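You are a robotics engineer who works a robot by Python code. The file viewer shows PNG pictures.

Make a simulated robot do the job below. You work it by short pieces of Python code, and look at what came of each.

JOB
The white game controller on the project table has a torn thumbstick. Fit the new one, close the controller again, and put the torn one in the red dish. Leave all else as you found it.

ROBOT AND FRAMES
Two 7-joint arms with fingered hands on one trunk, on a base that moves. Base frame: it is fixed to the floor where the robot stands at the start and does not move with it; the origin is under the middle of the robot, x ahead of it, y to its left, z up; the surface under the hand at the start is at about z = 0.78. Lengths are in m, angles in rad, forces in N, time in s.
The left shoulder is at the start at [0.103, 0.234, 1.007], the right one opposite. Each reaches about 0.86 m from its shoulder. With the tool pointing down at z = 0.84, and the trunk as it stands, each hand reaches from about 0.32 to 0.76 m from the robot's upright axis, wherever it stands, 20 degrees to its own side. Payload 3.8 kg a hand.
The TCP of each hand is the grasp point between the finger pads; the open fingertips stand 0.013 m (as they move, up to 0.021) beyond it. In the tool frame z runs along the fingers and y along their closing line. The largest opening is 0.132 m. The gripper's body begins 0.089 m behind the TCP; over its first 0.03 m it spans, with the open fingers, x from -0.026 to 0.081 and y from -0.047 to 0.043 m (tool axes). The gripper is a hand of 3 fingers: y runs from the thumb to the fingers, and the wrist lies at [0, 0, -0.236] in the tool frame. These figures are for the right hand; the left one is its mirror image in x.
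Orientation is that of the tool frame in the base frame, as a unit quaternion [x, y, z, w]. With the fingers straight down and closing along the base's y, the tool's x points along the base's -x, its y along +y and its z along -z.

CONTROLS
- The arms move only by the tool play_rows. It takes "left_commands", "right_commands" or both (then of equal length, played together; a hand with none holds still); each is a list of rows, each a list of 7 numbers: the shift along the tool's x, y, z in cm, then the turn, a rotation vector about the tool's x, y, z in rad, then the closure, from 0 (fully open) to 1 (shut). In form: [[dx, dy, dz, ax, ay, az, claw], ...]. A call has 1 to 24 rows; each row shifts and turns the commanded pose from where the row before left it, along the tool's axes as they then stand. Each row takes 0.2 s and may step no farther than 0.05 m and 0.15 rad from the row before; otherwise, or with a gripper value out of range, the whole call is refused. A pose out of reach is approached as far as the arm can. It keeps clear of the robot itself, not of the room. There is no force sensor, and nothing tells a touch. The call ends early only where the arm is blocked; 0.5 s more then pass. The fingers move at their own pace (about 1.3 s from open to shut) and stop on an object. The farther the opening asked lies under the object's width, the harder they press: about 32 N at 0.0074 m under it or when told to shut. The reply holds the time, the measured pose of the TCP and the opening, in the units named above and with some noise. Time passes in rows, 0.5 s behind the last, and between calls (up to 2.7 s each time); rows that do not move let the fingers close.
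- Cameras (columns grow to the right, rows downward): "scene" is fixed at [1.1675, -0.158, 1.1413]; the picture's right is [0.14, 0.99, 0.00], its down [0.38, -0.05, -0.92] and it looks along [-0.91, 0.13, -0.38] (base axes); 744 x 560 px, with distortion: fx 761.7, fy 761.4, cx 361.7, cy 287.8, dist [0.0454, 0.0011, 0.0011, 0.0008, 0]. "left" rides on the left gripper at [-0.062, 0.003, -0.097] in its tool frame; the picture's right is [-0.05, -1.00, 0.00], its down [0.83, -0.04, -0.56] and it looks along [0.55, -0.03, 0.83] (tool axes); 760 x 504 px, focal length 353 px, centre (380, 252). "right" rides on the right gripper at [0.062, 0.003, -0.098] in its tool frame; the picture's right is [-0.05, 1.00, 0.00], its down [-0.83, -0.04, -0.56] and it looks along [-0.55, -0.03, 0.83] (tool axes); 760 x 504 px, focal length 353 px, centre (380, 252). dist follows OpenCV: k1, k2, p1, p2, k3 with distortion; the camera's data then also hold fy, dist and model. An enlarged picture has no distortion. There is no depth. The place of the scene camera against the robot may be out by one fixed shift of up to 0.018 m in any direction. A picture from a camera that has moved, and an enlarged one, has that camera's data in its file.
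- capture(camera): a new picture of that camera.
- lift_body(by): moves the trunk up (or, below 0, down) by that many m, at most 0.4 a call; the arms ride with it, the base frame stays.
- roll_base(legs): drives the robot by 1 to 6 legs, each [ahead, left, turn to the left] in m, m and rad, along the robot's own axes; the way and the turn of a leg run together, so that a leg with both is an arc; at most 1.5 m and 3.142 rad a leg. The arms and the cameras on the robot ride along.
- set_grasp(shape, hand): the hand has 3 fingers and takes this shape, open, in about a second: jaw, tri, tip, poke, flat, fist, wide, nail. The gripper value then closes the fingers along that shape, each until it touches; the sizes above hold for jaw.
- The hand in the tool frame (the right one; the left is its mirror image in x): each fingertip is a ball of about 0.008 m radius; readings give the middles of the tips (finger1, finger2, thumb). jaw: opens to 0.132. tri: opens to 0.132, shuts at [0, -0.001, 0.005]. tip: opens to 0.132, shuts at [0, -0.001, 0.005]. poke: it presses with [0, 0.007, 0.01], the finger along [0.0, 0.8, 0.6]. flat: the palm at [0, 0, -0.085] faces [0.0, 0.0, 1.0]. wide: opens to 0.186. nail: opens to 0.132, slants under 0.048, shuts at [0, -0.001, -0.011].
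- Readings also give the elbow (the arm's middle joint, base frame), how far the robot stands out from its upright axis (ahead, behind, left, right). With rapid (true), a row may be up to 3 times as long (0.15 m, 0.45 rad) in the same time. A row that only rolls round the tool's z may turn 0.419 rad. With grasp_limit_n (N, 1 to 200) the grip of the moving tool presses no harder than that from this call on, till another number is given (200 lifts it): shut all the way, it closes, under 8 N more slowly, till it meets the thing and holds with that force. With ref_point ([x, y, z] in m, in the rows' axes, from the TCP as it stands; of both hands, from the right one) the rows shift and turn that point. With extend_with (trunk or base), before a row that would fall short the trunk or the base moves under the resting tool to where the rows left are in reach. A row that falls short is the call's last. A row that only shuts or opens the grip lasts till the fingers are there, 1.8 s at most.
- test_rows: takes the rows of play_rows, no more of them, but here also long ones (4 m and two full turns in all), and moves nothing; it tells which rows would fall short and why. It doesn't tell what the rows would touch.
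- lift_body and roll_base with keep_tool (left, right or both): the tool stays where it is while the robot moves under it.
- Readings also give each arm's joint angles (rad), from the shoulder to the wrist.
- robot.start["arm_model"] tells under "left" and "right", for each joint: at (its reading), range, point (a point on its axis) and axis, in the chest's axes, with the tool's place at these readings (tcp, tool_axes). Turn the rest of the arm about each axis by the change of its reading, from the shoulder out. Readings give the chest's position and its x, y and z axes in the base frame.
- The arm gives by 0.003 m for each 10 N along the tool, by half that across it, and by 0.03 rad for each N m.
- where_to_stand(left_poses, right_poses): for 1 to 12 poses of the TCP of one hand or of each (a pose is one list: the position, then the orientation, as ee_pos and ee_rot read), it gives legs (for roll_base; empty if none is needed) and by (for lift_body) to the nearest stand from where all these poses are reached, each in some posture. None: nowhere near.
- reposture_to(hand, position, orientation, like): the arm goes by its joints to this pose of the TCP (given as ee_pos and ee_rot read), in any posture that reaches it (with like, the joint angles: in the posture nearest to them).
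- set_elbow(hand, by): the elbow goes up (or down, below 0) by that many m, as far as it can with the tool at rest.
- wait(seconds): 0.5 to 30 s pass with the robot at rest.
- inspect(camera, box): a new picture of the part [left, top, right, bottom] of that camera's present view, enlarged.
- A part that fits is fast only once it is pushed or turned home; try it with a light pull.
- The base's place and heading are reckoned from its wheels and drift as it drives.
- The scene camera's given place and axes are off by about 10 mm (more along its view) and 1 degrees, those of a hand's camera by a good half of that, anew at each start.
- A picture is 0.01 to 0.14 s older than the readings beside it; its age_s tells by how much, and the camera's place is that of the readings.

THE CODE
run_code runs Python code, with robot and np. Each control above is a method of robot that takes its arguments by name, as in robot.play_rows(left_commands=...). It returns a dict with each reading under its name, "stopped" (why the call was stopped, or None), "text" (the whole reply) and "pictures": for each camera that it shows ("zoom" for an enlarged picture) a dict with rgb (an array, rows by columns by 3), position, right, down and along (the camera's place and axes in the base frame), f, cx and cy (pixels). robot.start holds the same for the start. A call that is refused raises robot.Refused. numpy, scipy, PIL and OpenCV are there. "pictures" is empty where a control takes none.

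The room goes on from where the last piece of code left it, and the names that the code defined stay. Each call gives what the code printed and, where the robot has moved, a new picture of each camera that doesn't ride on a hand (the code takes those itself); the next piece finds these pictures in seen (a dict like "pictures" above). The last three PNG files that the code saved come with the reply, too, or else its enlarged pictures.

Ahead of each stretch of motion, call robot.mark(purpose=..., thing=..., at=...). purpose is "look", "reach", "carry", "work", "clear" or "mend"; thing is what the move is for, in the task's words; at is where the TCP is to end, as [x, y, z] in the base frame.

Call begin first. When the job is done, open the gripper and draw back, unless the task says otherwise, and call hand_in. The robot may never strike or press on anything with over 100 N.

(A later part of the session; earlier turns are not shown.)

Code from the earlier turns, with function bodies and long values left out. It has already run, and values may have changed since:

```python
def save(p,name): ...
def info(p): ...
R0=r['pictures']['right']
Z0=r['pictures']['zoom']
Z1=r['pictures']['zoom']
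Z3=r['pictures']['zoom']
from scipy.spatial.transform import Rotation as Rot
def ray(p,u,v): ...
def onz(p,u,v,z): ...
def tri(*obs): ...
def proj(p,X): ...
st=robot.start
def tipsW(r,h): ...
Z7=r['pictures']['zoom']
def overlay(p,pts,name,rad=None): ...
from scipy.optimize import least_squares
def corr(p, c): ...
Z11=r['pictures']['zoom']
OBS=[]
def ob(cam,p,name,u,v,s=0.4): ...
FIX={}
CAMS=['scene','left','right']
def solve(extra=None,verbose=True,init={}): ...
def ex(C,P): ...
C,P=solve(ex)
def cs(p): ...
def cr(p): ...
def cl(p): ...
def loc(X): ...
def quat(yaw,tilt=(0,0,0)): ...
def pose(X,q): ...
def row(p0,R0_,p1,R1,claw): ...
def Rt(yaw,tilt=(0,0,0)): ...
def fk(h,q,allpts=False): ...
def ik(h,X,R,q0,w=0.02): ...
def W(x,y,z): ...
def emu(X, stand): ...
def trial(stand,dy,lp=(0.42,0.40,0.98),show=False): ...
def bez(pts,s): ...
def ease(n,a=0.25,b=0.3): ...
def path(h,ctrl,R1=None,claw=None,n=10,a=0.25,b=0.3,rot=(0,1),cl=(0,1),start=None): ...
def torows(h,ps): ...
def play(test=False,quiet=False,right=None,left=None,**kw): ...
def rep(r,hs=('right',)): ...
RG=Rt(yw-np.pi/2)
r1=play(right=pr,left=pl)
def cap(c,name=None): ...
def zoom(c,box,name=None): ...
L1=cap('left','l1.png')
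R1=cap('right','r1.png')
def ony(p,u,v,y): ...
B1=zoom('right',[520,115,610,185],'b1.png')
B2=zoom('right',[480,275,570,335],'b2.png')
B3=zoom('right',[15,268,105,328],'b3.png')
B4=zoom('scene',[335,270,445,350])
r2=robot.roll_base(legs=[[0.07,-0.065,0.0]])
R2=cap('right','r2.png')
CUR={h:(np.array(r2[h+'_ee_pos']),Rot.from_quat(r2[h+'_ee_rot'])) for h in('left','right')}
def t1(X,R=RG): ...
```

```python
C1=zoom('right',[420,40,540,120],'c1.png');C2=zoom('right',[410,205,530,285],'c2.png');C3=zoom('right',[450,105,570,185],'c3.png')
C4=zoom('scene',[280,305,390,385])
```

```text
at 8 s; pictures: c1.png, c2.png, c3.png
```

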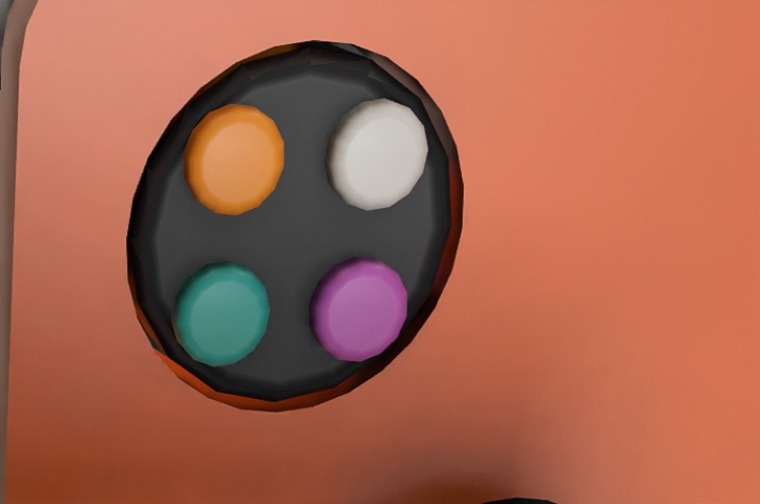

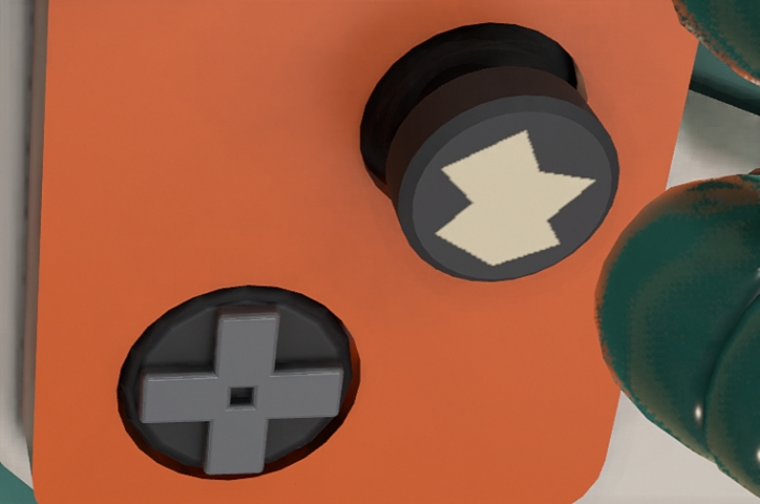

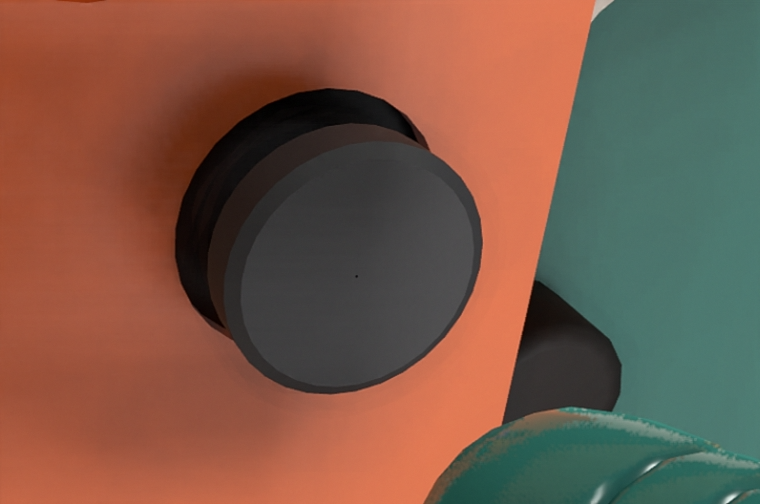

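```python
save(C4,'c4.png')
SHOT={} # id: (hand, pos, rot, stand)
def shot(i,r,h,stand): SHOT[i]=(h,np.array(r[h+'_ee_pos']),Rot.from_quat(r[h+'_ee_rot']),stand)
shot('R0',st,'right',0);shot('L0',st,'left',0);shot('R1',r1,'right',0);shot('R2',r2,'right',1)
OB=[] # cam, pic, shot or None, name or (shot, tool point), u, v, sigma mm
for cam,p,n,u,v,s in OBS:
    if n in FIX:
        sh,k={'l1':('L0',0),'l2':('L0',1),'lt':('L0',2),'r2':('R0',1),'rt':('R0',2)}[n]
        OB.append((cam,p,None,(sh,np.array(st[SHOT[sh][0]+'_fingertips'][k])),u,v,1.0))
    else: OB.append((cam,p,{'scene':None,'left':'L0','right':'R0'}[cam],n,u,v,s if s>0.45 else 0.2))
def o2(p,sh,lst,s=0.15):
    for n,u,v in lst: OB.append(('right' if sh else 'scene',p,sh,n,u,v,s))
o2(B1,'R1',[('orange',325,197),('white',471,191),('teal',287,337),('magenta',430,334)],0.25)
o2(B2,'R1',[('dpad',355,272)]);o2(B3,'R1',[('new',242,366)]);o2(B3,'R1',[('newbase',413,205)],0.5)
o2(C1,'R2',[('orange',237,162),('white',382,157),('teal',224,318),('magenta',363,314)],0.2)
o2(C2,'R2',[('dpad',242,398),('torn',510,193)]);o2(C3,'R2',[('good',356,276)])
# corners of the tear
o2(C2,'R2',[('tA',596,180),('tB',526,131),('tC',441,169),('tD',436,235),('tE',560,244)])
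o2(Z1,None,[('tA',363,241),('tB',417,204),('tC',395,169),('tD',333,172),('tE',305,229)])
o2(B4,None,[(('R1',np.array([0.012,0.0485,0.0047])),474,360),(('R1',np.array([-0.012,0.0485,0.0047])),253.5,363)],1.2)
def ba(extra=None,verbose=True,init=None,sp=0.0008,sr=0.002):
    init=init or {}
    names=sorted({o[3] for o in OB if isinstance(o[3],str)});shots=list(SHOT)
    X0=[init[n] if n in init else tri(*[(o[1],o[4],o[5]) for o in OB if isinstance(o[3],str) and o[3]==n])[0] for n in names]
    k=21+6*len(shots);x0=np.r_[np.zeros(k),np.ravel(X0)]
    def unpack(x): return {c:x[6*i:6*i+6] for i,c in enumerate(CAMS)},{n:x[k+3*i:k+3+3*i] for i,n in enumerate(names)},{s:x[21+6*i:27+6*i] for i,s in enumerate(shots)},x[18:21]
    def T(s,E,B):
        h,p,R,stand=SHOT[s];Rm=Rot.from_rotvec(E[s][:3]).as_matrix();t=p+E[s][3:]-Rm@p
        if stand==0:
            Rb=Rot.from_euler('z',B[2]).as_matrix();Rm,t=Rb@Rm,Rb@t+[B[0],B[1],0]
        return Rm,t
    def f(x):
        Cc,Pp,E,B=unpack(x);res=[];TT={s:T(s,E,B) for s in shots};cache={}
        for cam,p,sh,n,u,v,s in OB:
            if id(p) not in cache:
                q=corr(p,Cc[cam])
                if sh:
                    Rm,t=TT[sh];q['position']=Rm@q['position']+t
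                    for a in('right','down','along'): q[a]=Rm@q[a]
                cache[id(p)]=q
            q=cache[id(p)]
            if isinstance(n,str): X=Pp[n]
            else: Rm,t=TT[n[0]];X=Rm@(SHOT[n[0]][1]+SHOT[n[0]][2].apply(n[1]))+t
            res+=list((proj(q,X)-[u,v])/p['f']*np.linalg.norm(X-q['position'])*1000/s)
        res+=list(Cc['scene'][:3]/0.015)+list(Cc['scene'][3:]/0.014)
        for c in('left','right'): res+=list(Cc[c][:3]/0.007)+list(Cc[c][3:]/0.0035)
        for s in shots: res+=list(E[s][:3]/sr)+list(E[s][3:]/sp)
        res+=list(B/[0.003,0.003,0.003])
        if extra: res+=extra(Cc,Pp)
        return np.array(res)
    s=least_squares(f,x0,x_scale=0.01,max_nfev=30);Cc,Pp,E,B=unpack(s.x)
    sd=np.sqrt(np.diag(np.linalg.inv(s.jac.T@s.jac)))
    if verbose:
        print('cost',s.cost,'n',len(s.fun)-len(x0),'base',B)
        for i,c in enumerate(CAMS): print(c,Cc[c],sd[6*i:6*i+6])
        for sh in shots: print(sh,E[sh])
        for i,n in enumerate(names): print(n,Pp[n],sd[k+3*i:k+3+3*i])
        for j,o in enumerate(OB):
            e=s.fun[2*j:2*j+2]
            if np.abs(e).max()>2: print('big',o[0],o[2],o[3],e)
    return Cc,Pp,E
C,P,E=ba(ex,init=P)
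```

```text
cost 16.29331614091557 n 70 base [-0.0005 -0.0007  0.0009]
scene [-0.0138  0.0043  0.0122  0.0036  0.0099 -0.0003] [0.0025 0.0039 0.0025 0.0025 0.0019 0.0021]
left [-0.0004  0.0011  0.0023  0.0017 -0.0001  0.0011] [0.0069 0.0063 0.0068 0.0023 0.0032 0.0031]
right [-0.0051  0.0097  0.012  -0.0049  0.0011 -0.001 ] [0.003  0.0032 0.0032 0.0012 0.0011 0.0008]
R0 [ 0.0015 -0.0002 -0.     -0.0001 -0.0003  0.0005]
L0 [-0.0003  0.     -0.0002  0.      0.     -0.0002]
R1 [-0.0002  0.0002  0.0004  0.0001  0.0002 -0.0005]
R2 [-0.0001 -0.0004 -0.0005  0.      0.      0.0003]
dA [0.5324 0.101  0.8029] [0.0043 0.0024 0.0026]
dB [0.4747 0.1639 0.8026] [0.0051 0.003  0.0027]
dC [0.5239 0.2063 0.8026] [0.0045 0.0033 0.0026]
dpad [ 0.7181 -0.1765  0.8249] [0.0011 0.0011 0.001 ]
good [ 0.7492 -0.1032  0.8357] [0.0011 0.0011 0.0009]
magenta [ 0.7392 -0.0771  0.8254] [0.0011 0.0011 0.0009]
new [ 0.3738 -0.1319  0.8022] [0.0014 0.0014 0.0009]
newbase [ 0.3737 -0.1318  0.7806] [0.0014 0.0014 0.0011]
orange [ 0.7309 -0.0656  0.8254] [0.0011 0.0011 0.0009]
tA [ 0.7487 -0.1503  0.8361] [0.0011 0.0011 0.0009]
tB [ 0.7428 -0.144   0.8362] [0.0011 0.0011 0.0009]
tC [ 0.7356 -0.1462  0.8363] [0.0011 0.0011 0.0009]
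tD [ 0.735  -0.153   0.8362] [0.0011 0.0011 0.0009]
tE [ 0.7456 -0.1564  0.8362] [0.0011 0.0011 0.0009]
teal [ 0.7292 -0.0755  0.8254] [0.0011 0.0011 0.0009]
torn [ 0.7415 -0.1505  0.8357] [0.0011 0.0011 0.0009]
trA [ 0.5429 -0.2379  0.7961] [0.0025 0.0017 0.0016]
trB [0.5875 0.0415 0.7959] [0.0023 0.0019 0.0015]
white [ 0.7408 -0.0672  0.8254] [0.0011 0.0011 0.001 ]
at 8 s; pictures: c4.png
```

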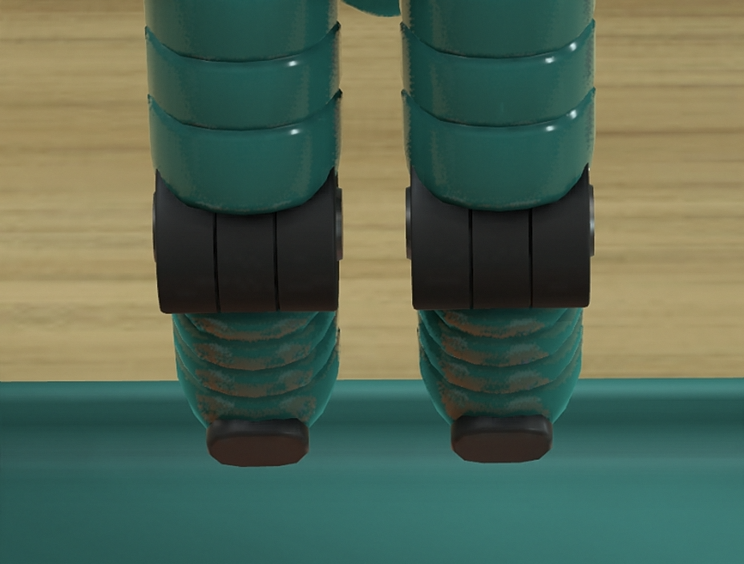

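```python
ey=P['good']-P['torn'];ey[2]=0;print('stick spacing',np.linalg.norm(ey));ey/=np.linalg.norm(ey);ex_=np.array([ey[1],-ey[0],0]);mid=(P['good']+P['torn'])/2;print('yaw',np.degrees(np.arctan2(ex_[1],ex_[0])),mid)
for zp in (0.822,0.823):
    print(zp,'hole',loc(onz(cs(Z1),362,303,zp)),loc(onz(cs(Z11),132,301,zp)))
    print(' back edge',[loc(onz(cs(p),u,v,zp)) for p,u,v in[(Z1,100,105),(Z1,700,103),(Z11,450,101)]])
    print(' back edge hand',[loc(onz(cr(p),u,v,zp)) for p,u,v in[(C1,20,100),(C1,9,480),(C2,48,20),(C2,33,450)]])
    print(' front edge',[loc(onz(cs(p),u,v,zp)) for p,u,v in[(Z1,50,409),(Z1,700,407),(Z11,480,404)]])
    print(' front hand',[loc(onz(cr(p),u,v,zp)) for p,u,v in[(C3,590,20),(C3,505,410),(C2,690,90),(C2,610,440)]])
zp=0.8225
fe=onz(cs(Z1),362,408,zp);o,d=ray(cs(Z1),362,493);t=((fe-o)@ex_)/(d@ex_);print('plate bottom',loc(o+t*d))
print('body front edge',[loc(onz(cs(Z0),370,v,0.812)) for v in(380,390,400)],'body back edge',loc(onz(cr(R2),403,170,0.810)))
print('pegs',tri((cs(Z0),65,405),(cr(Z3),58,283)),loc(tri((cs(Z0),370,436),(cr(C3),560,375))[0]),loc(tri((cr(Z3),410,152),(cr(R2),388,171))[0]))
print('tray',loc(P['trA']),loc(P['trB']),'peg foot',[loc(onz(cs(Z0),370,474,z)) for z in(0.782,0.784,0.786)])
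overlay(cr(R2),tipsW(r2,'right'),'o1.png',0.008);overlay(cs(C4),tipsW(r2,'right'),'o2.png',0.008);overlay(cs(Z7),tipsW(st,'left'),'o3.png',0.008)
```

```text
stick spacing 0.04791406042041944
yaw -9.23096474761792 [ 0.7454 -0.1269  0.8357]
0.822 hole [-0.0012 -0.0244  0.822 ] [-0.0013  0.0239  0.822 ]
 back edge [array([-0.0409, -0.0605,  0.822 ]), array([-0.0409,  0.0118,  0.822 ]), array([-0.0411,  0.0612,  0.822 ])]
 back edge hand [array([-0.0392,  0.062 ,  0.822 ]), array([-0.0389,  0.0366,  0.822 ]), array([-0.0391, -0.0126,  0.822 ]), array([-0.0389, -0.0611,  0.822 ])]
 front edge [array([ 0.0178, -0.0562,  0.822 ]), array([0.0177, 0.0145, 0.822 ]), array([0.0174, 0.0623, 0.822 ])]
 front hand [array([0.0193, 0.0386, 0.822 ]), array([0.0195, 0.0077, 0.822 ]), array([ 0.0197, -0.0218,  0.822 ]), array([ 0.0195, -0.0621,  0.822 ])]
0.823 hole [ 0.0002 -0.0242  0.823 ] [0.0001 0.024  0.823 ]
 back edge [array([-0.0394, -0.0602,  0.823 ]), array([-0.0394,  0.0119,  0.823 ]), array([-0.0396,  0.0611,  0.823 ])]
 back edge hand [array([-0.0393,  0.0621,  0.823 ]), array([-0.039 ,  0.0369,  0.823 ]), array([-0.0392, -0.0121,  0.823 ]), array([-0.0391, -0.0603,  0.823 ])]
 front edge [array([ 0.0191, -0.0559,  0.823 ]), array([0.019 , 0.0146, 0.823 ]), array([0.0188, 0.0622, 0.823 ])]
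 front hand [array([0.0188, 0.0388, 0.823 ]), array([0.019 , 0.0081, 0.823 ]), array([ 0.0192, -0.0212,  0.823 ]), array([ 0.019 , -0.0613,  0.823 ])]
plate bottom [ 0.0184 -0.0228  0.8112]
body front edge [array([ 0.0208, -0.0003,  0.812 ]), array([0.0254, 0.0001, 0.812 ]), array([0.03  , 0.0004, 0.812 ])] body back edge [-0.0464  0.0052  0.81  ]
pegs (array([ 0.7474, -0.2218,  0.8   ]), [0.00037986171015491507, 0.00037986171015492965]) [0.0333 0.0013 0.8011] [-0.054   0.0002  0.8   ]
tray [-0.182  -0.142   0.7961] [-0.1829  0.1409  0.7959] peg foot [array([ 0.0271, -0.0009,  0.782 ]), array([ 0.0294, -0.0007,  0.784 ]), array([ 0.0317, -0.0004,  0.786 ])]
at 8 s; pictures: o1.png, o2.png, o3.png
```

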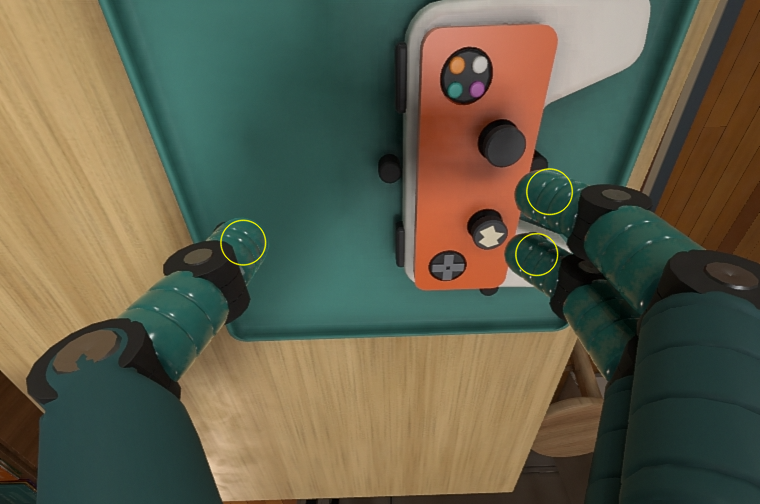

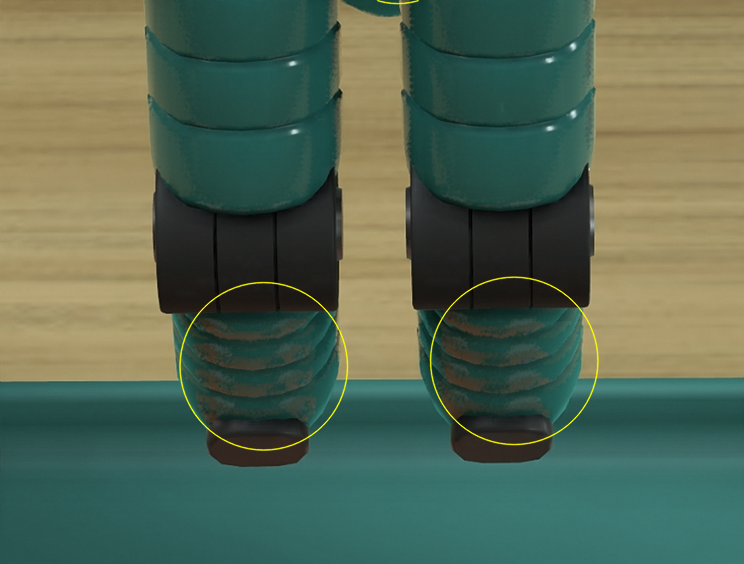

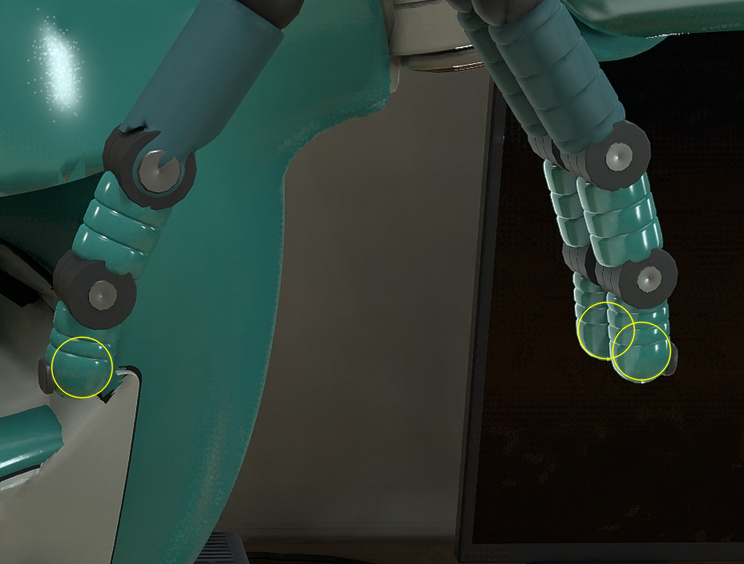

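```python
yw=np.arctan2(ex_[1],ex_[0]);RG=Rt(yw-np.pi/2)
G=W(-0.0101,0,0.8245)
pr=path('right',[G+[0,0,0.062],G+[0,0,0.05],G],RG,0.44,n=11,a=0.2,b=0.45,rot=(0,0.6))
play(test=True,right=pr)
robot.mark(purpose='reach',thing='face plate of the white game controller',at=[float(v) for v in G])
r3=play(right=pr)
R3=cap('right','r3.png');D1=zoom('scene',[240,400,390,512],'d1.png')
overlay(cr(R3),list(tipsW(r3,'right')),'r3o.png',0.008)
```

```text
right_commands 11 max step 1.33 0.007
every row is in reach
right fingertips at the last pose, as now bent (base frame): [[0.785, -0.122, 0.818], [0.781, -0.145, 0.819], [0.685, -0.118, 0.82]]
t 10.4 stopped None base [0.046, -0.0445, 0.0] chest [0.1017, -0.0432, 1.001]
right pos [0.7343, -0.1264, 0.8239] err mm [-1.1 -1.1 -0.6] rot err [-0.0002 -0.0028 -0.0018] open 0.0743 tips [[0.0118, 0.0449, 0.0047], [-0.012, 0.0446, 0.0046], [0.0, -0.0465, 0.0038]] q [2.211, 0.546, -1.391, 0.654, 1.674, -1.623, 0.754]
at 10 s; pictures: scene, r3.png, d1.png, r3o.png
```

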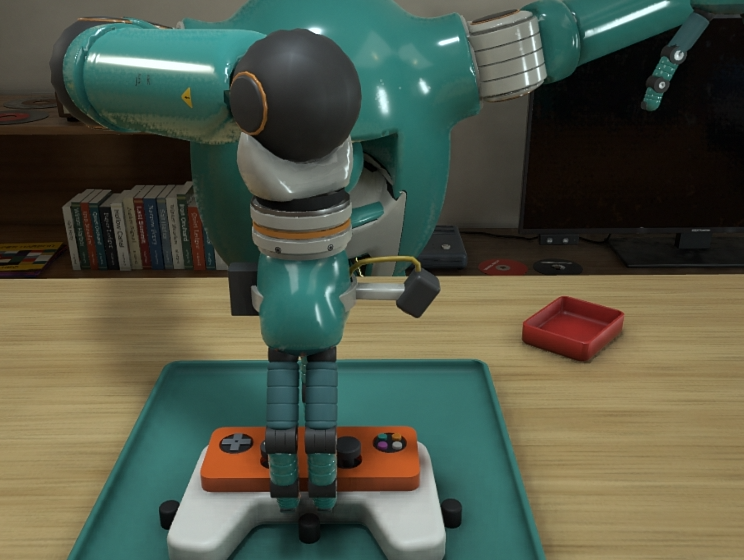

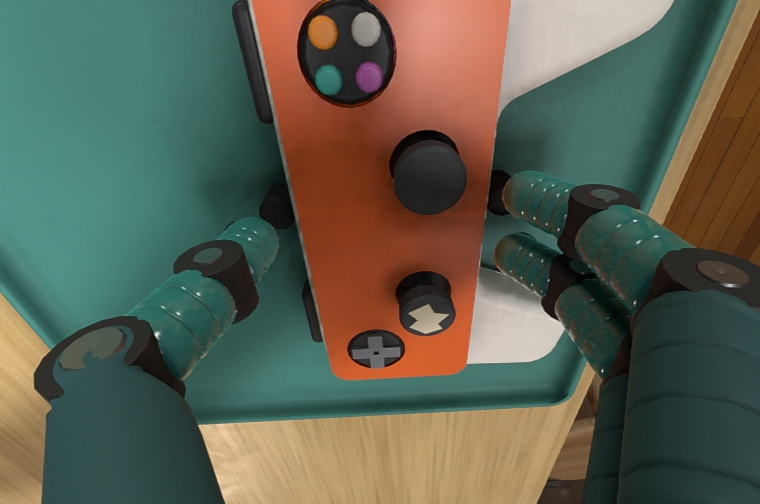

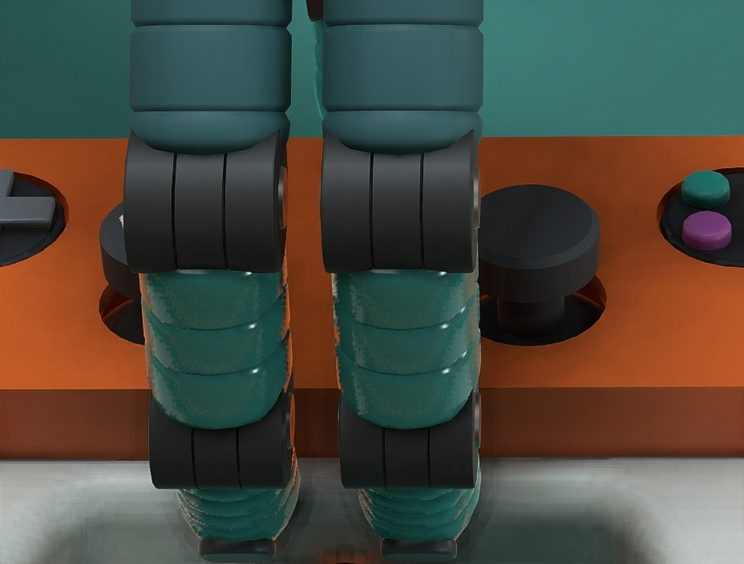

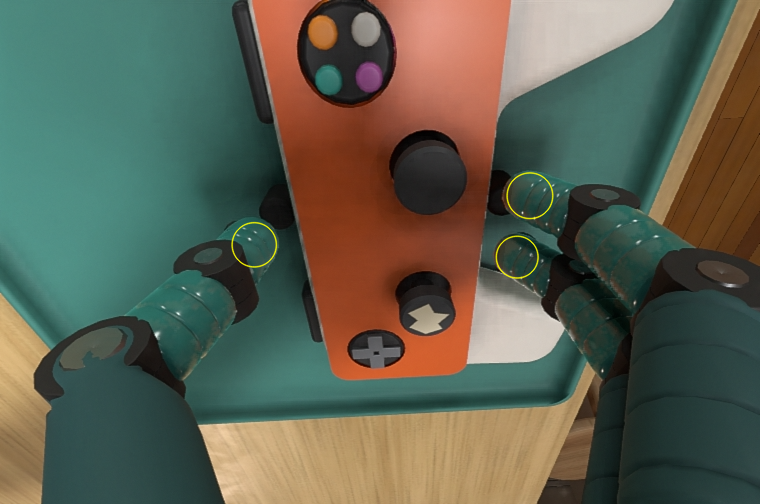

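```python
def camM(p):
    M=np.array([p['right'],p['down'],p['along']],float).T;U,_,Vt=np.linalg.svd(M);return U@Vt
for n,p,r in[('R0',R0,st),('R1',R1,r1),('R2',R2,r2),('R3',R3,r3)]:
    Rr=Rot.from_quat(r['right_ee_rot']);print(n,Rr.inv().apply(np.array(p['position'])-r['right_ee_pos']),np.round(Rr.inv().as_matrix()@camM(p),4).T.tolist())
    pf,Rf=fk('right',r['right_joint angles']);print('   fk',np.array(r['chest position'])+np.array(r['chest axes']).T@pf,r['right_ee_pos'])
print(CUR['right'][1].inv().apply(np.array(R3['position'])-CUR['right'][0]))
D2=zoom('right',[390,120,570,290],'d2.png');D3=zoom('right',[200,180,420,390],'d3.png');D4=zoom('scene',[255,465,365,548],'d4.png')
overlay(cs(D4),list(tipsW(r3,'right')),'d4.png',0.008)
for n,u,v in[('orange',322,33),('teal',328,80),('good',430,178),('dpad',377,352),('torn',427,318)]: print(n,proj(cr(R3),P[n]),u,v)
```

```text
R0 [ 0.0634  0.0035 -0.0975] [[-0.0527, 0.9986, -0.0017], [-0.8287, -0.0446, -0.5579], [-0.5572, -0.028, 0.8299]]
   fk [ 0.3217 -0.1848  1.0091] [0.323, -0.1837, 1.0102]
R1 [ 0.0624  0.0018 -0.0957] [[-0.0524, 0.9986, 0.0003], [-0.8299, -0.0433, -0.5562], [-0.5555, -0.0294, 0.831]]
   fk [ 0.6464 -0.0574  0.9022] [0.6474, -0.0588, 0.9023]
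R2 [ 0.061   0.0021 -0.0945] [[-0.0521, 0.9986, 0.0002], [-0.8304, -0.0432, -0.5555], [-0.5548, -0.0291, 0.8315]]
   fk [ 0.6923 -0.1009  0.9017] [0.6933, -0.1007, 0.9025]
R3 [ 0.0626  0.0033 -0.0963] [[-0.0527, 0.9986, -0.0025], [-0.8299, -0.0452, -0.556], [-0.5554, -0.0272, 0.8312]]
   fk [ 0.7348 -0.126   0.8239] [0.7343, -0.1264, 0.8239]
[ 0.0613  0.0022 -0.0957]
orange [323.6421  32.9392] 322 33
teal [329.6138  80.539 ] 328 80
good [431.1236 182.5399] 430 178
dpad [376.9566 351.9506] 377 352
torn [427.9566 315.9606] 427 318
at 10 s; pictures: d2.png, d3.png, d4.png
```

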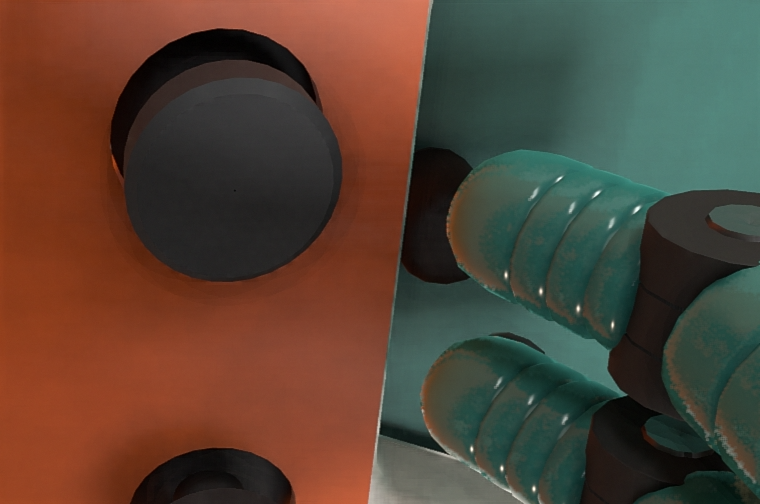

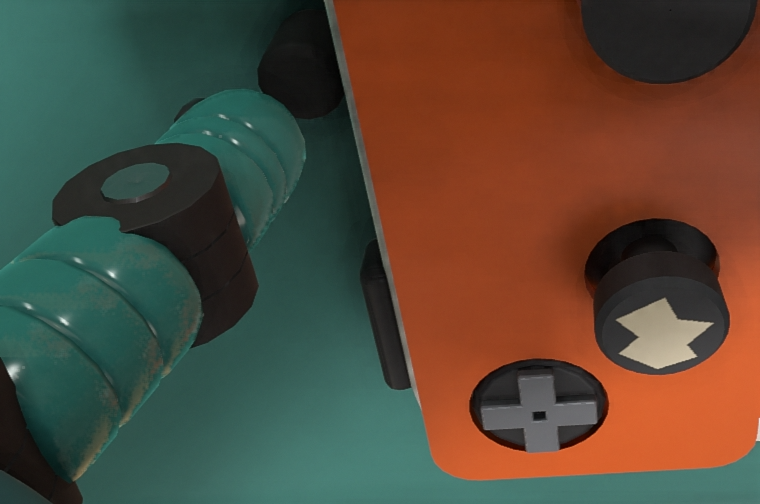

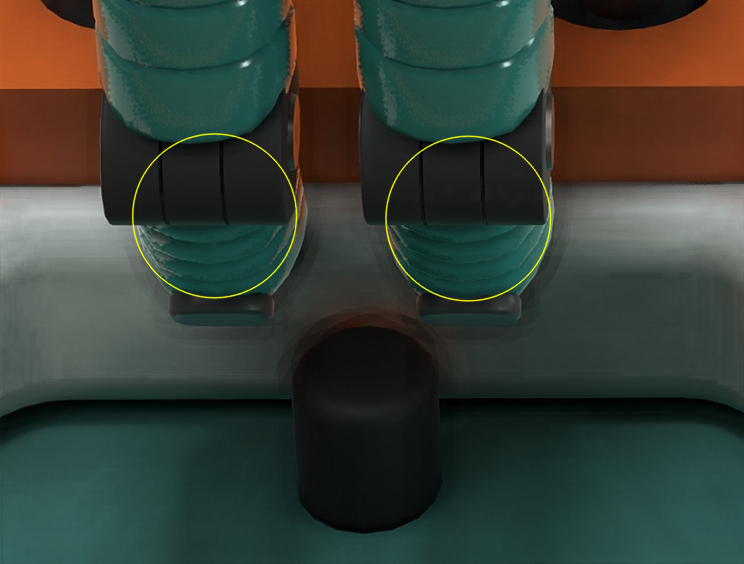

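```python
G=G+0.001*ex_+0.0006*ey
robot.mark(purpose='reach',thing='face plate of the white game controller',at=[float(v) for v in G])
r4=play(right=[(G,RG,0.5),(G,RG,1.0)],grasp_limit_n=18)
R4=cap('right','r4.png');E1=zoom('scene',[150,410,470,560],'e1.png');E2=zoom('right',[270,0,520,390],'e2.png')
```

```text
t 11.8 stopped None base [0.046, -0.0445, 0.0] chest [0.1016, -0.0431, 1.0011]
right pos [0.7358, -0.1249, 0.8259] err mm [-0.7 -0.1  1.4] rot err [-0.0002 -0.0028 -0.0018] open 0.0533 tips [[0.0119, 0.0352, 0.005], [-0.0124, 0.0354, 0.0053], [-0.0003, -0.0347, 0.004]] q [2.213, 0.538, -1.389, 0.635, 1.674, -1.625, 0.744]
at 12 s; pictures: scene, r4.png, e1.png, e2.png
```

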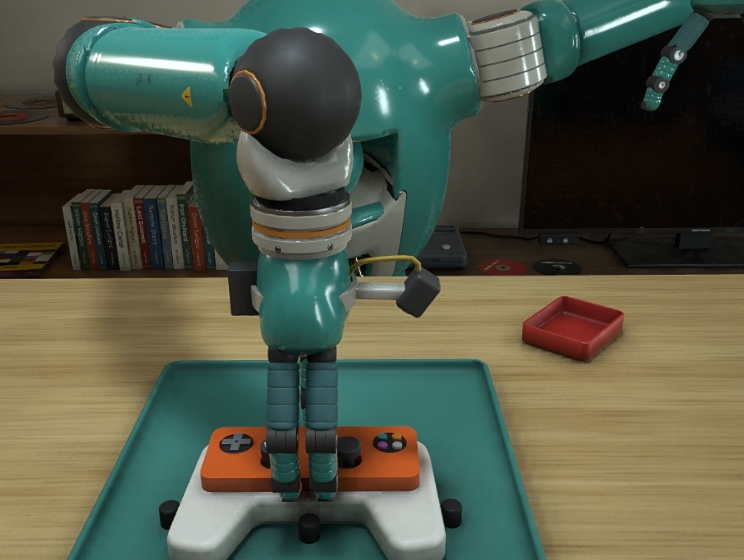

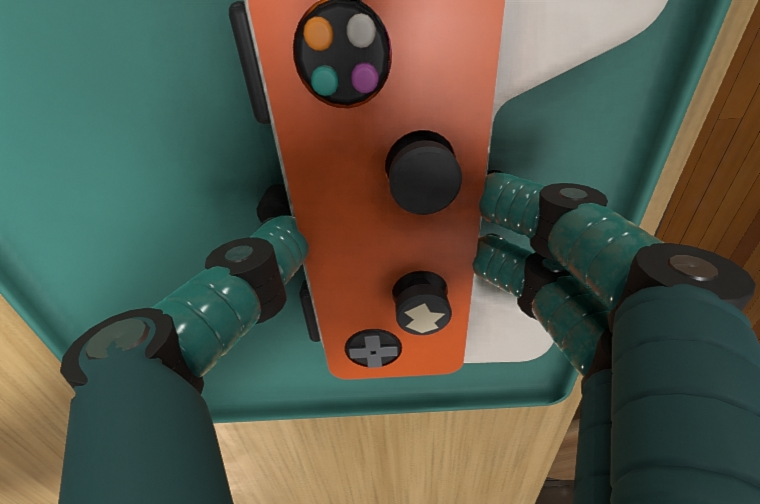

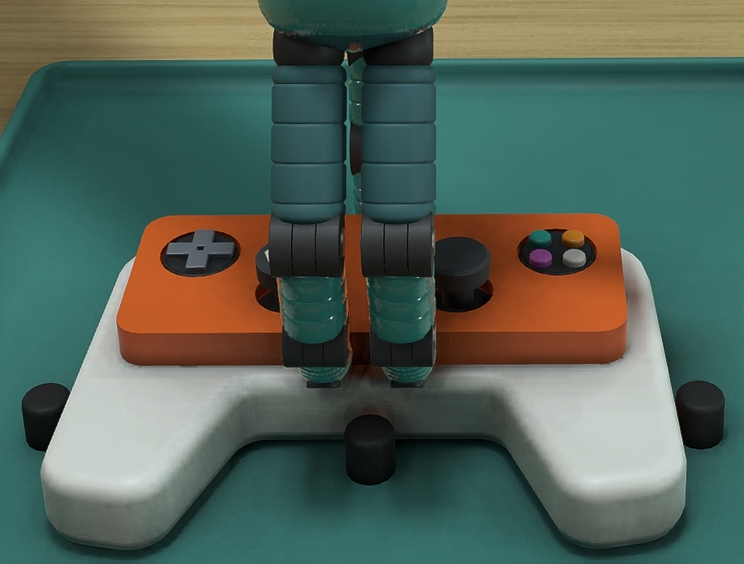

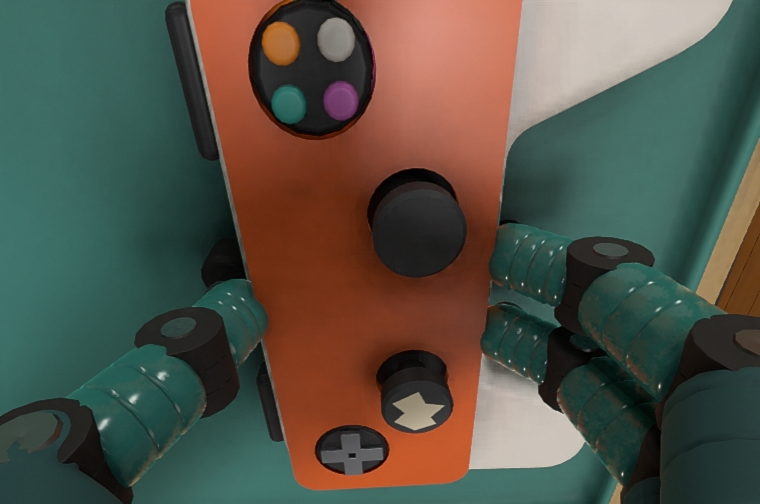

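```python
E3=zoom('right',[440,160,580,300],'e3.png');E4=zoom('right',[220,195,340,300],'e4.png');E5=zoom('scene',[255,450,365,533],'e5.png')
print(CUR['right'][1].inv().apply(np.array(R4['position'])-CUR['right'][0]),R3['position'],R4['position'])
overlay(cs(E5),list(tipsW(r4,'right')),'e5.png',0.008)
overlay(cr(E3),list(tipsW(r4,'right')),'e3.png',0.008)
overlay(cr(E4),list(tipsW(r4,'right')),'e4.png',0.008)
print([loc(t) for t in tipsW(r4,'right')])
```

```text
[ 0.0616  0.0024 -0.0969] [ 0.7474 -0.0651  0.9202] [ 0.7487 -0.0644  0.9214]
[array([0.0255, 0.0122, 0.821 ]), array([ 0.0256, -0.0121,  0.8207]), array([-0.0445,  0.0002,  0.8218])]
at 12 s; pictures: e5.png, e3.png, e4.png
```

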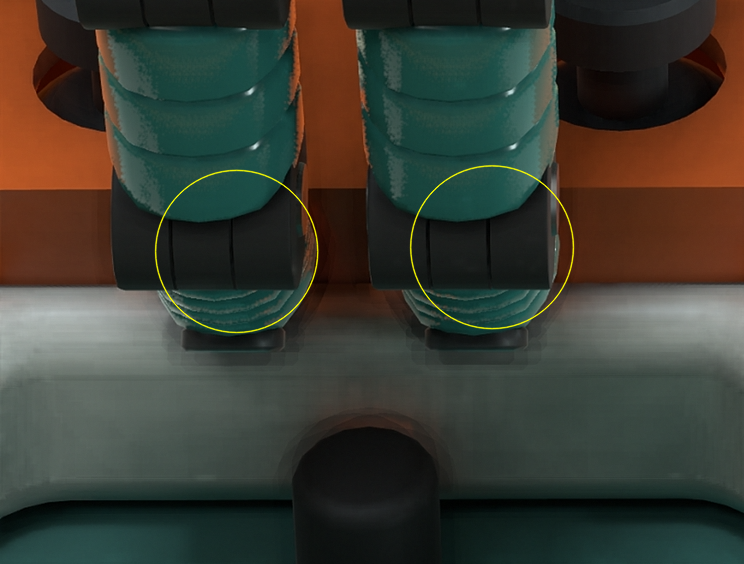

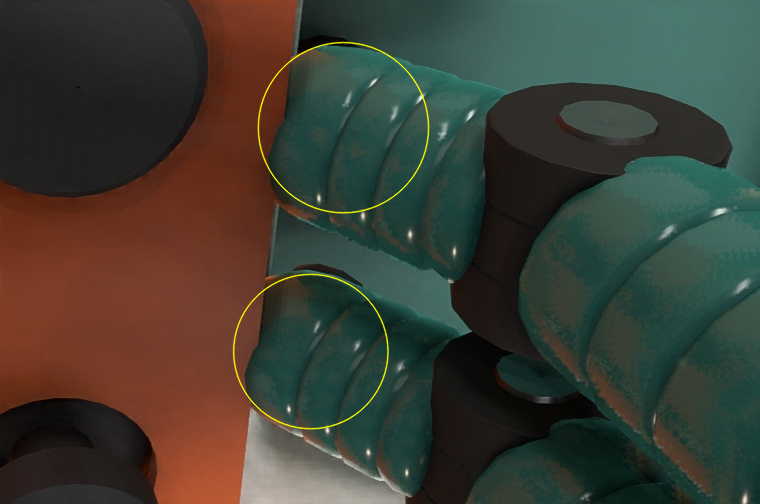

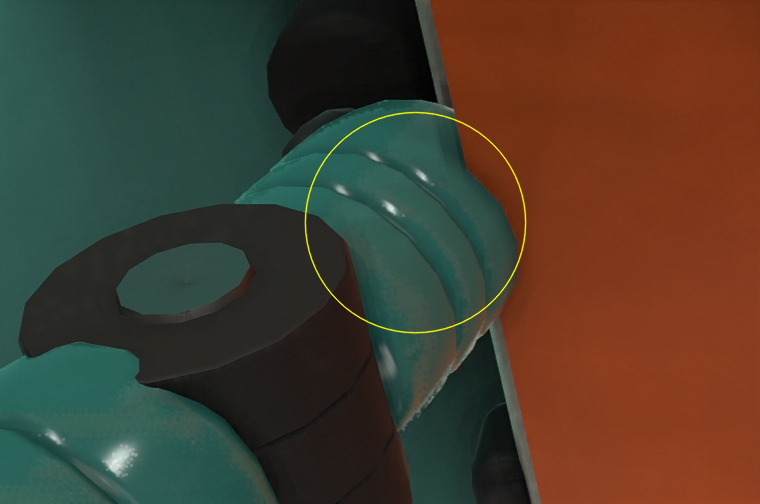

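```python
robot.mark(purpose='work',thing='face plate of the white game controller',at=[float(v) for v in G+[0,0,0.03]])
r5=play(right=path('right',[G+[0,0,0.008]],n=4,a=0.3,b=0.2))
R5=cap('right','r5.png');F1=zoom('scene',[150,410,470,560],'f1.png');F2=zoom('right',[270,0,520,390],'f2.png')
```

```text
t 13.2 stopped None base [0.046, -0.0445, 0.0] chest [0.1019, -0.0432, 1.001]
right pos [0.7355, -0.1257, 0.8318] err mm [-1.  -0.9 -0.7] rot err [-0.0011  0.0043 -0.0002] open 0.0528 tips [[0.0119, 0.0352, 0.005], [-0.0124, 0.0354, 0.0053], [-0.0003, -0.0347, 0.004]] q [2.224, 0.529, -1.384, 0.609, 1.676, -1.642, 0.73]
at 13 s; pictures: scene, r5.png, f1.png, f2.png
```

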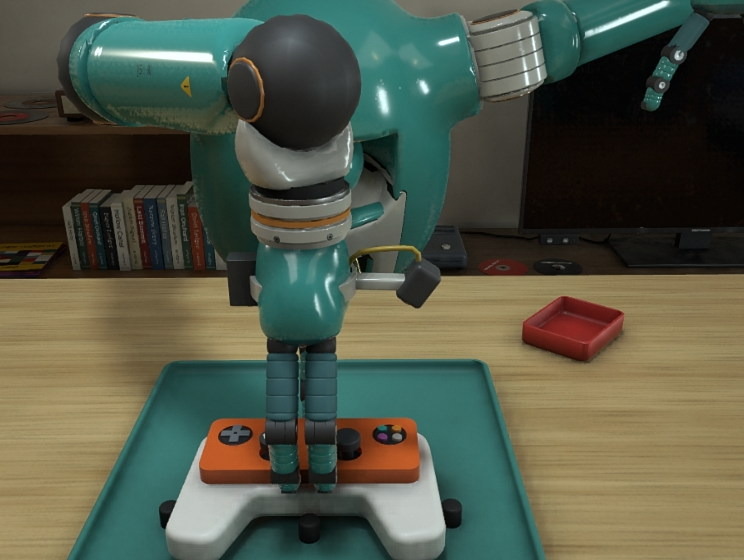

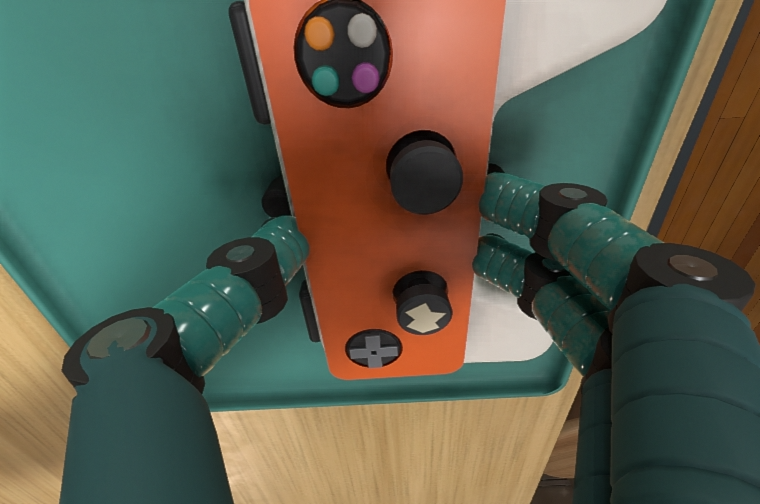

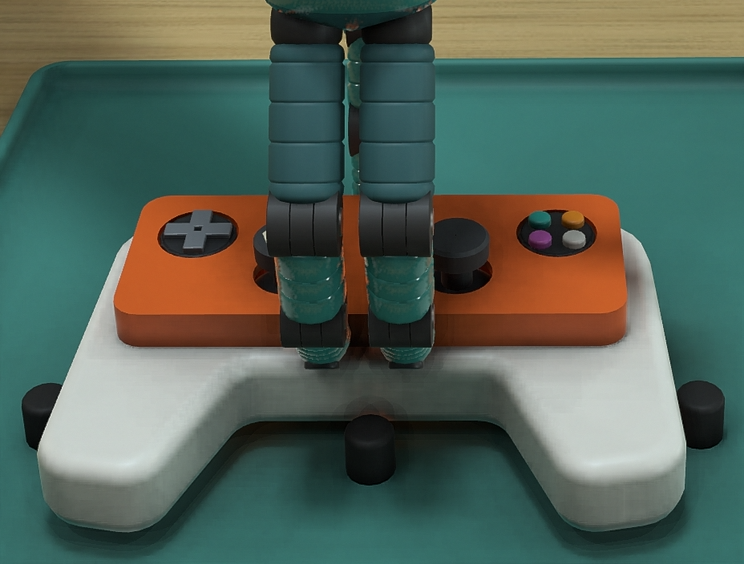

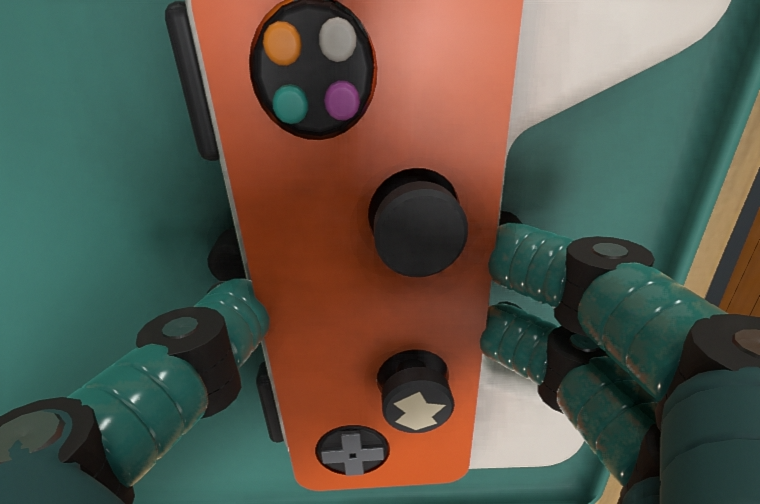

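```python
robot.mark(purpose='mend',thing='white game controller',at=[float(v) for v in G])
r6=play(right=path('right',[G],n=4,a=0.2,b=0.5))
F3=zoom('scene',[150,410,470,560],'f3.png')
robot.mark(purpose='reach',thing='white game controller',at=[float(v) for v in W(0.035,0.055,0.82)])
r7=robot.set_grasp(shape='poke',hand='left');print(r7['text'])
L7=cap('left','l7.png');F4=zoom('scene',[600,0,744,130],'f4.png')
```

```text
t 14.2 stopped None base [0.046, -0.0445, 0.0] chest [0.1016, -0.0432, 1.0011]
right pos [0.7355, -0.1266, 0.8251] err mm [-1.  -1.8  0.6] rot err [-0.003  -0.0026 -0.0018] open 0.0528 tips [[0.0119, 0.0352, 0.005], [-0.0124, 0.0354, 0.0053], [-0.0003, -0.0347, 0.004]] q [2.211, 0.538, -1.382, 0.635, 1.67, -1.63, 0.744]
time: 15.8
left_ee_pos: [0.3465, 0.3782, 0.9794]
left_ee_rot: [-0.001, 1.0, 0.0, 0.0]
left_opening: 0.0
left_shape: poke
left_fingertips: [[-0.0121, 0.0148, -0.0181], [0.0121, 0.0146, -0.0185], [0.0, 0.0273, -0.0135]]
left_joint angles: [2.189, 2.257, -1.059, 2.169, -0.997, 1.934, -1.023]
left_elbow: [0.1016, 0.5012, 1.0946]
right_ee_pos: [0.7356, -0.1265, 0.8248]
right_ee_rot: [0.762, 0.647, 0.001, 0.002]
right_opening: 0.0528
right_shape: jaw
right_fingertips: [[0.0119, 0.0352, 0.005], [-0.0124, 0.0354, 0.0053], [-0.0003, -0.0347, 0.004]]
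right_joint angles: [2.211, 0.539, -1.384, 0.641, 1.669, -1.628, 0.747]
right_elbow: [0.4716, -0.2656, 1.0398]
trunk travel left (down, up): [-0.299, 0.183]
robot x, y, heading: [0.046, -0.0445, 0.0]
stands out: [0.759, 0.29, 0.617, 0.306]
chest position: [0.1015, -0.0431, 1.001]
chest axes: [[0.8428, 0.0003, -0.5382], [-0.0003, 1.0, 0.0], [0.5382, 0.0002, 0.8428]]
at 16 s; pictures: scene, f3.png, l7.png, f4.png
```

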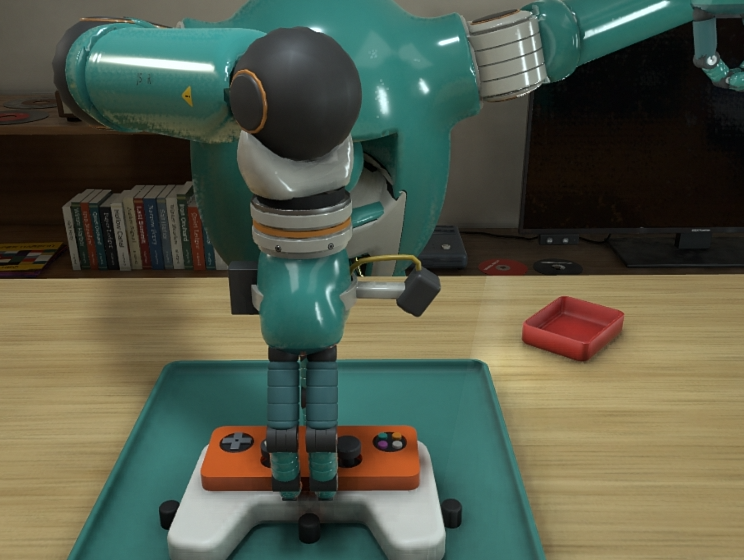

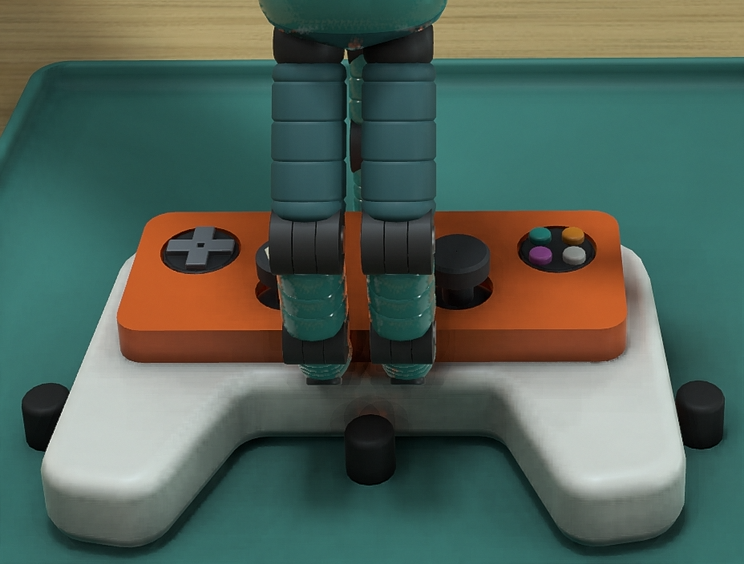

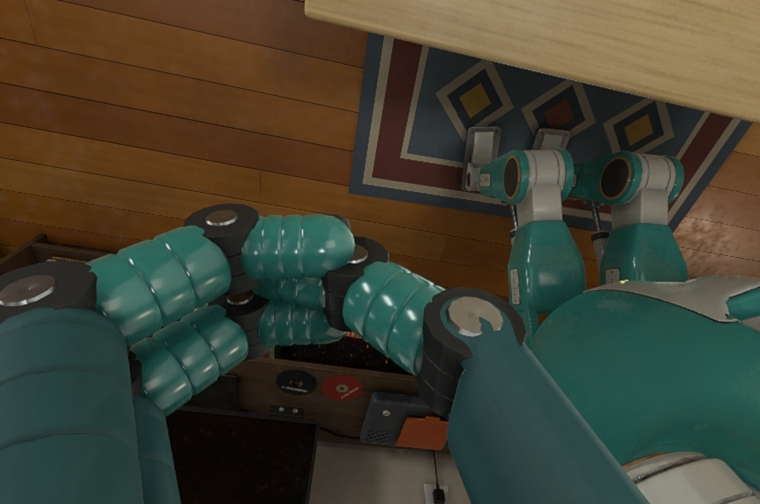

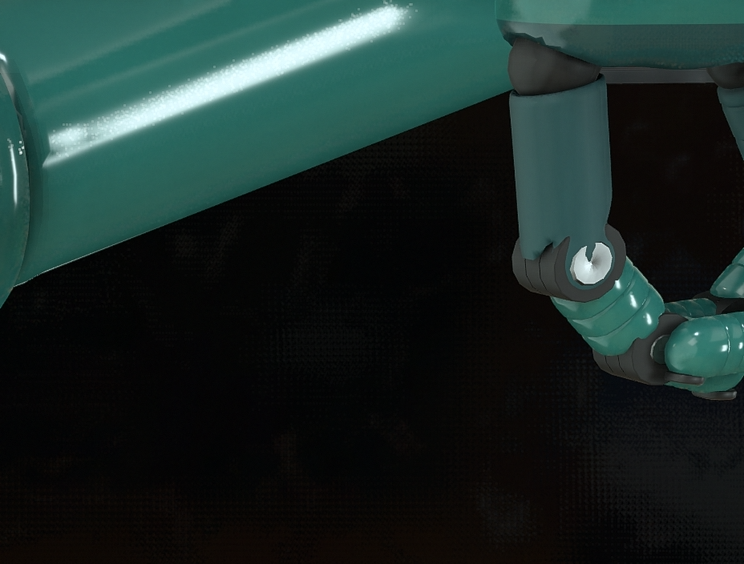

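```python
r8=robot.wait(seconds=0.5);print(r8['left_fingertips'],r8['left_opening'],r8['time'])
L8=zoom('left',[130,160,540,430],'l8.png');F5=zoom('scene',[660,0,744,110],'f5.png')
print(robot.test_rows(left_commands=[[0,0,0,0,0,0,0]])['text'])
print(robot.test_rows(left_commands=[[0,0,0,0,0,0,1]])['text'])
```

```text
[[-0.0115, 0.0152, -0.0204], [0.0121, 0.0149, -0.0203], [-0.0002, 0.0282, -0.0151]] 0.0 16.3
every row is in reach
left fingertips at the last pose, as now bent (base frame): [[0.359, 0.392, 0.999], [0.335, 0.392, 0.999], [0.347, 0.405, 0.994]]
every row is in reach
left fingertips at the last pose, as now bent (base frame): [[0.359, 0.392, 0.999], [0.335, 0.392, 0.999], [0.347, 0.405, 0.994]]
at 16 s; pictures: scene, l8.png, f5.png
```

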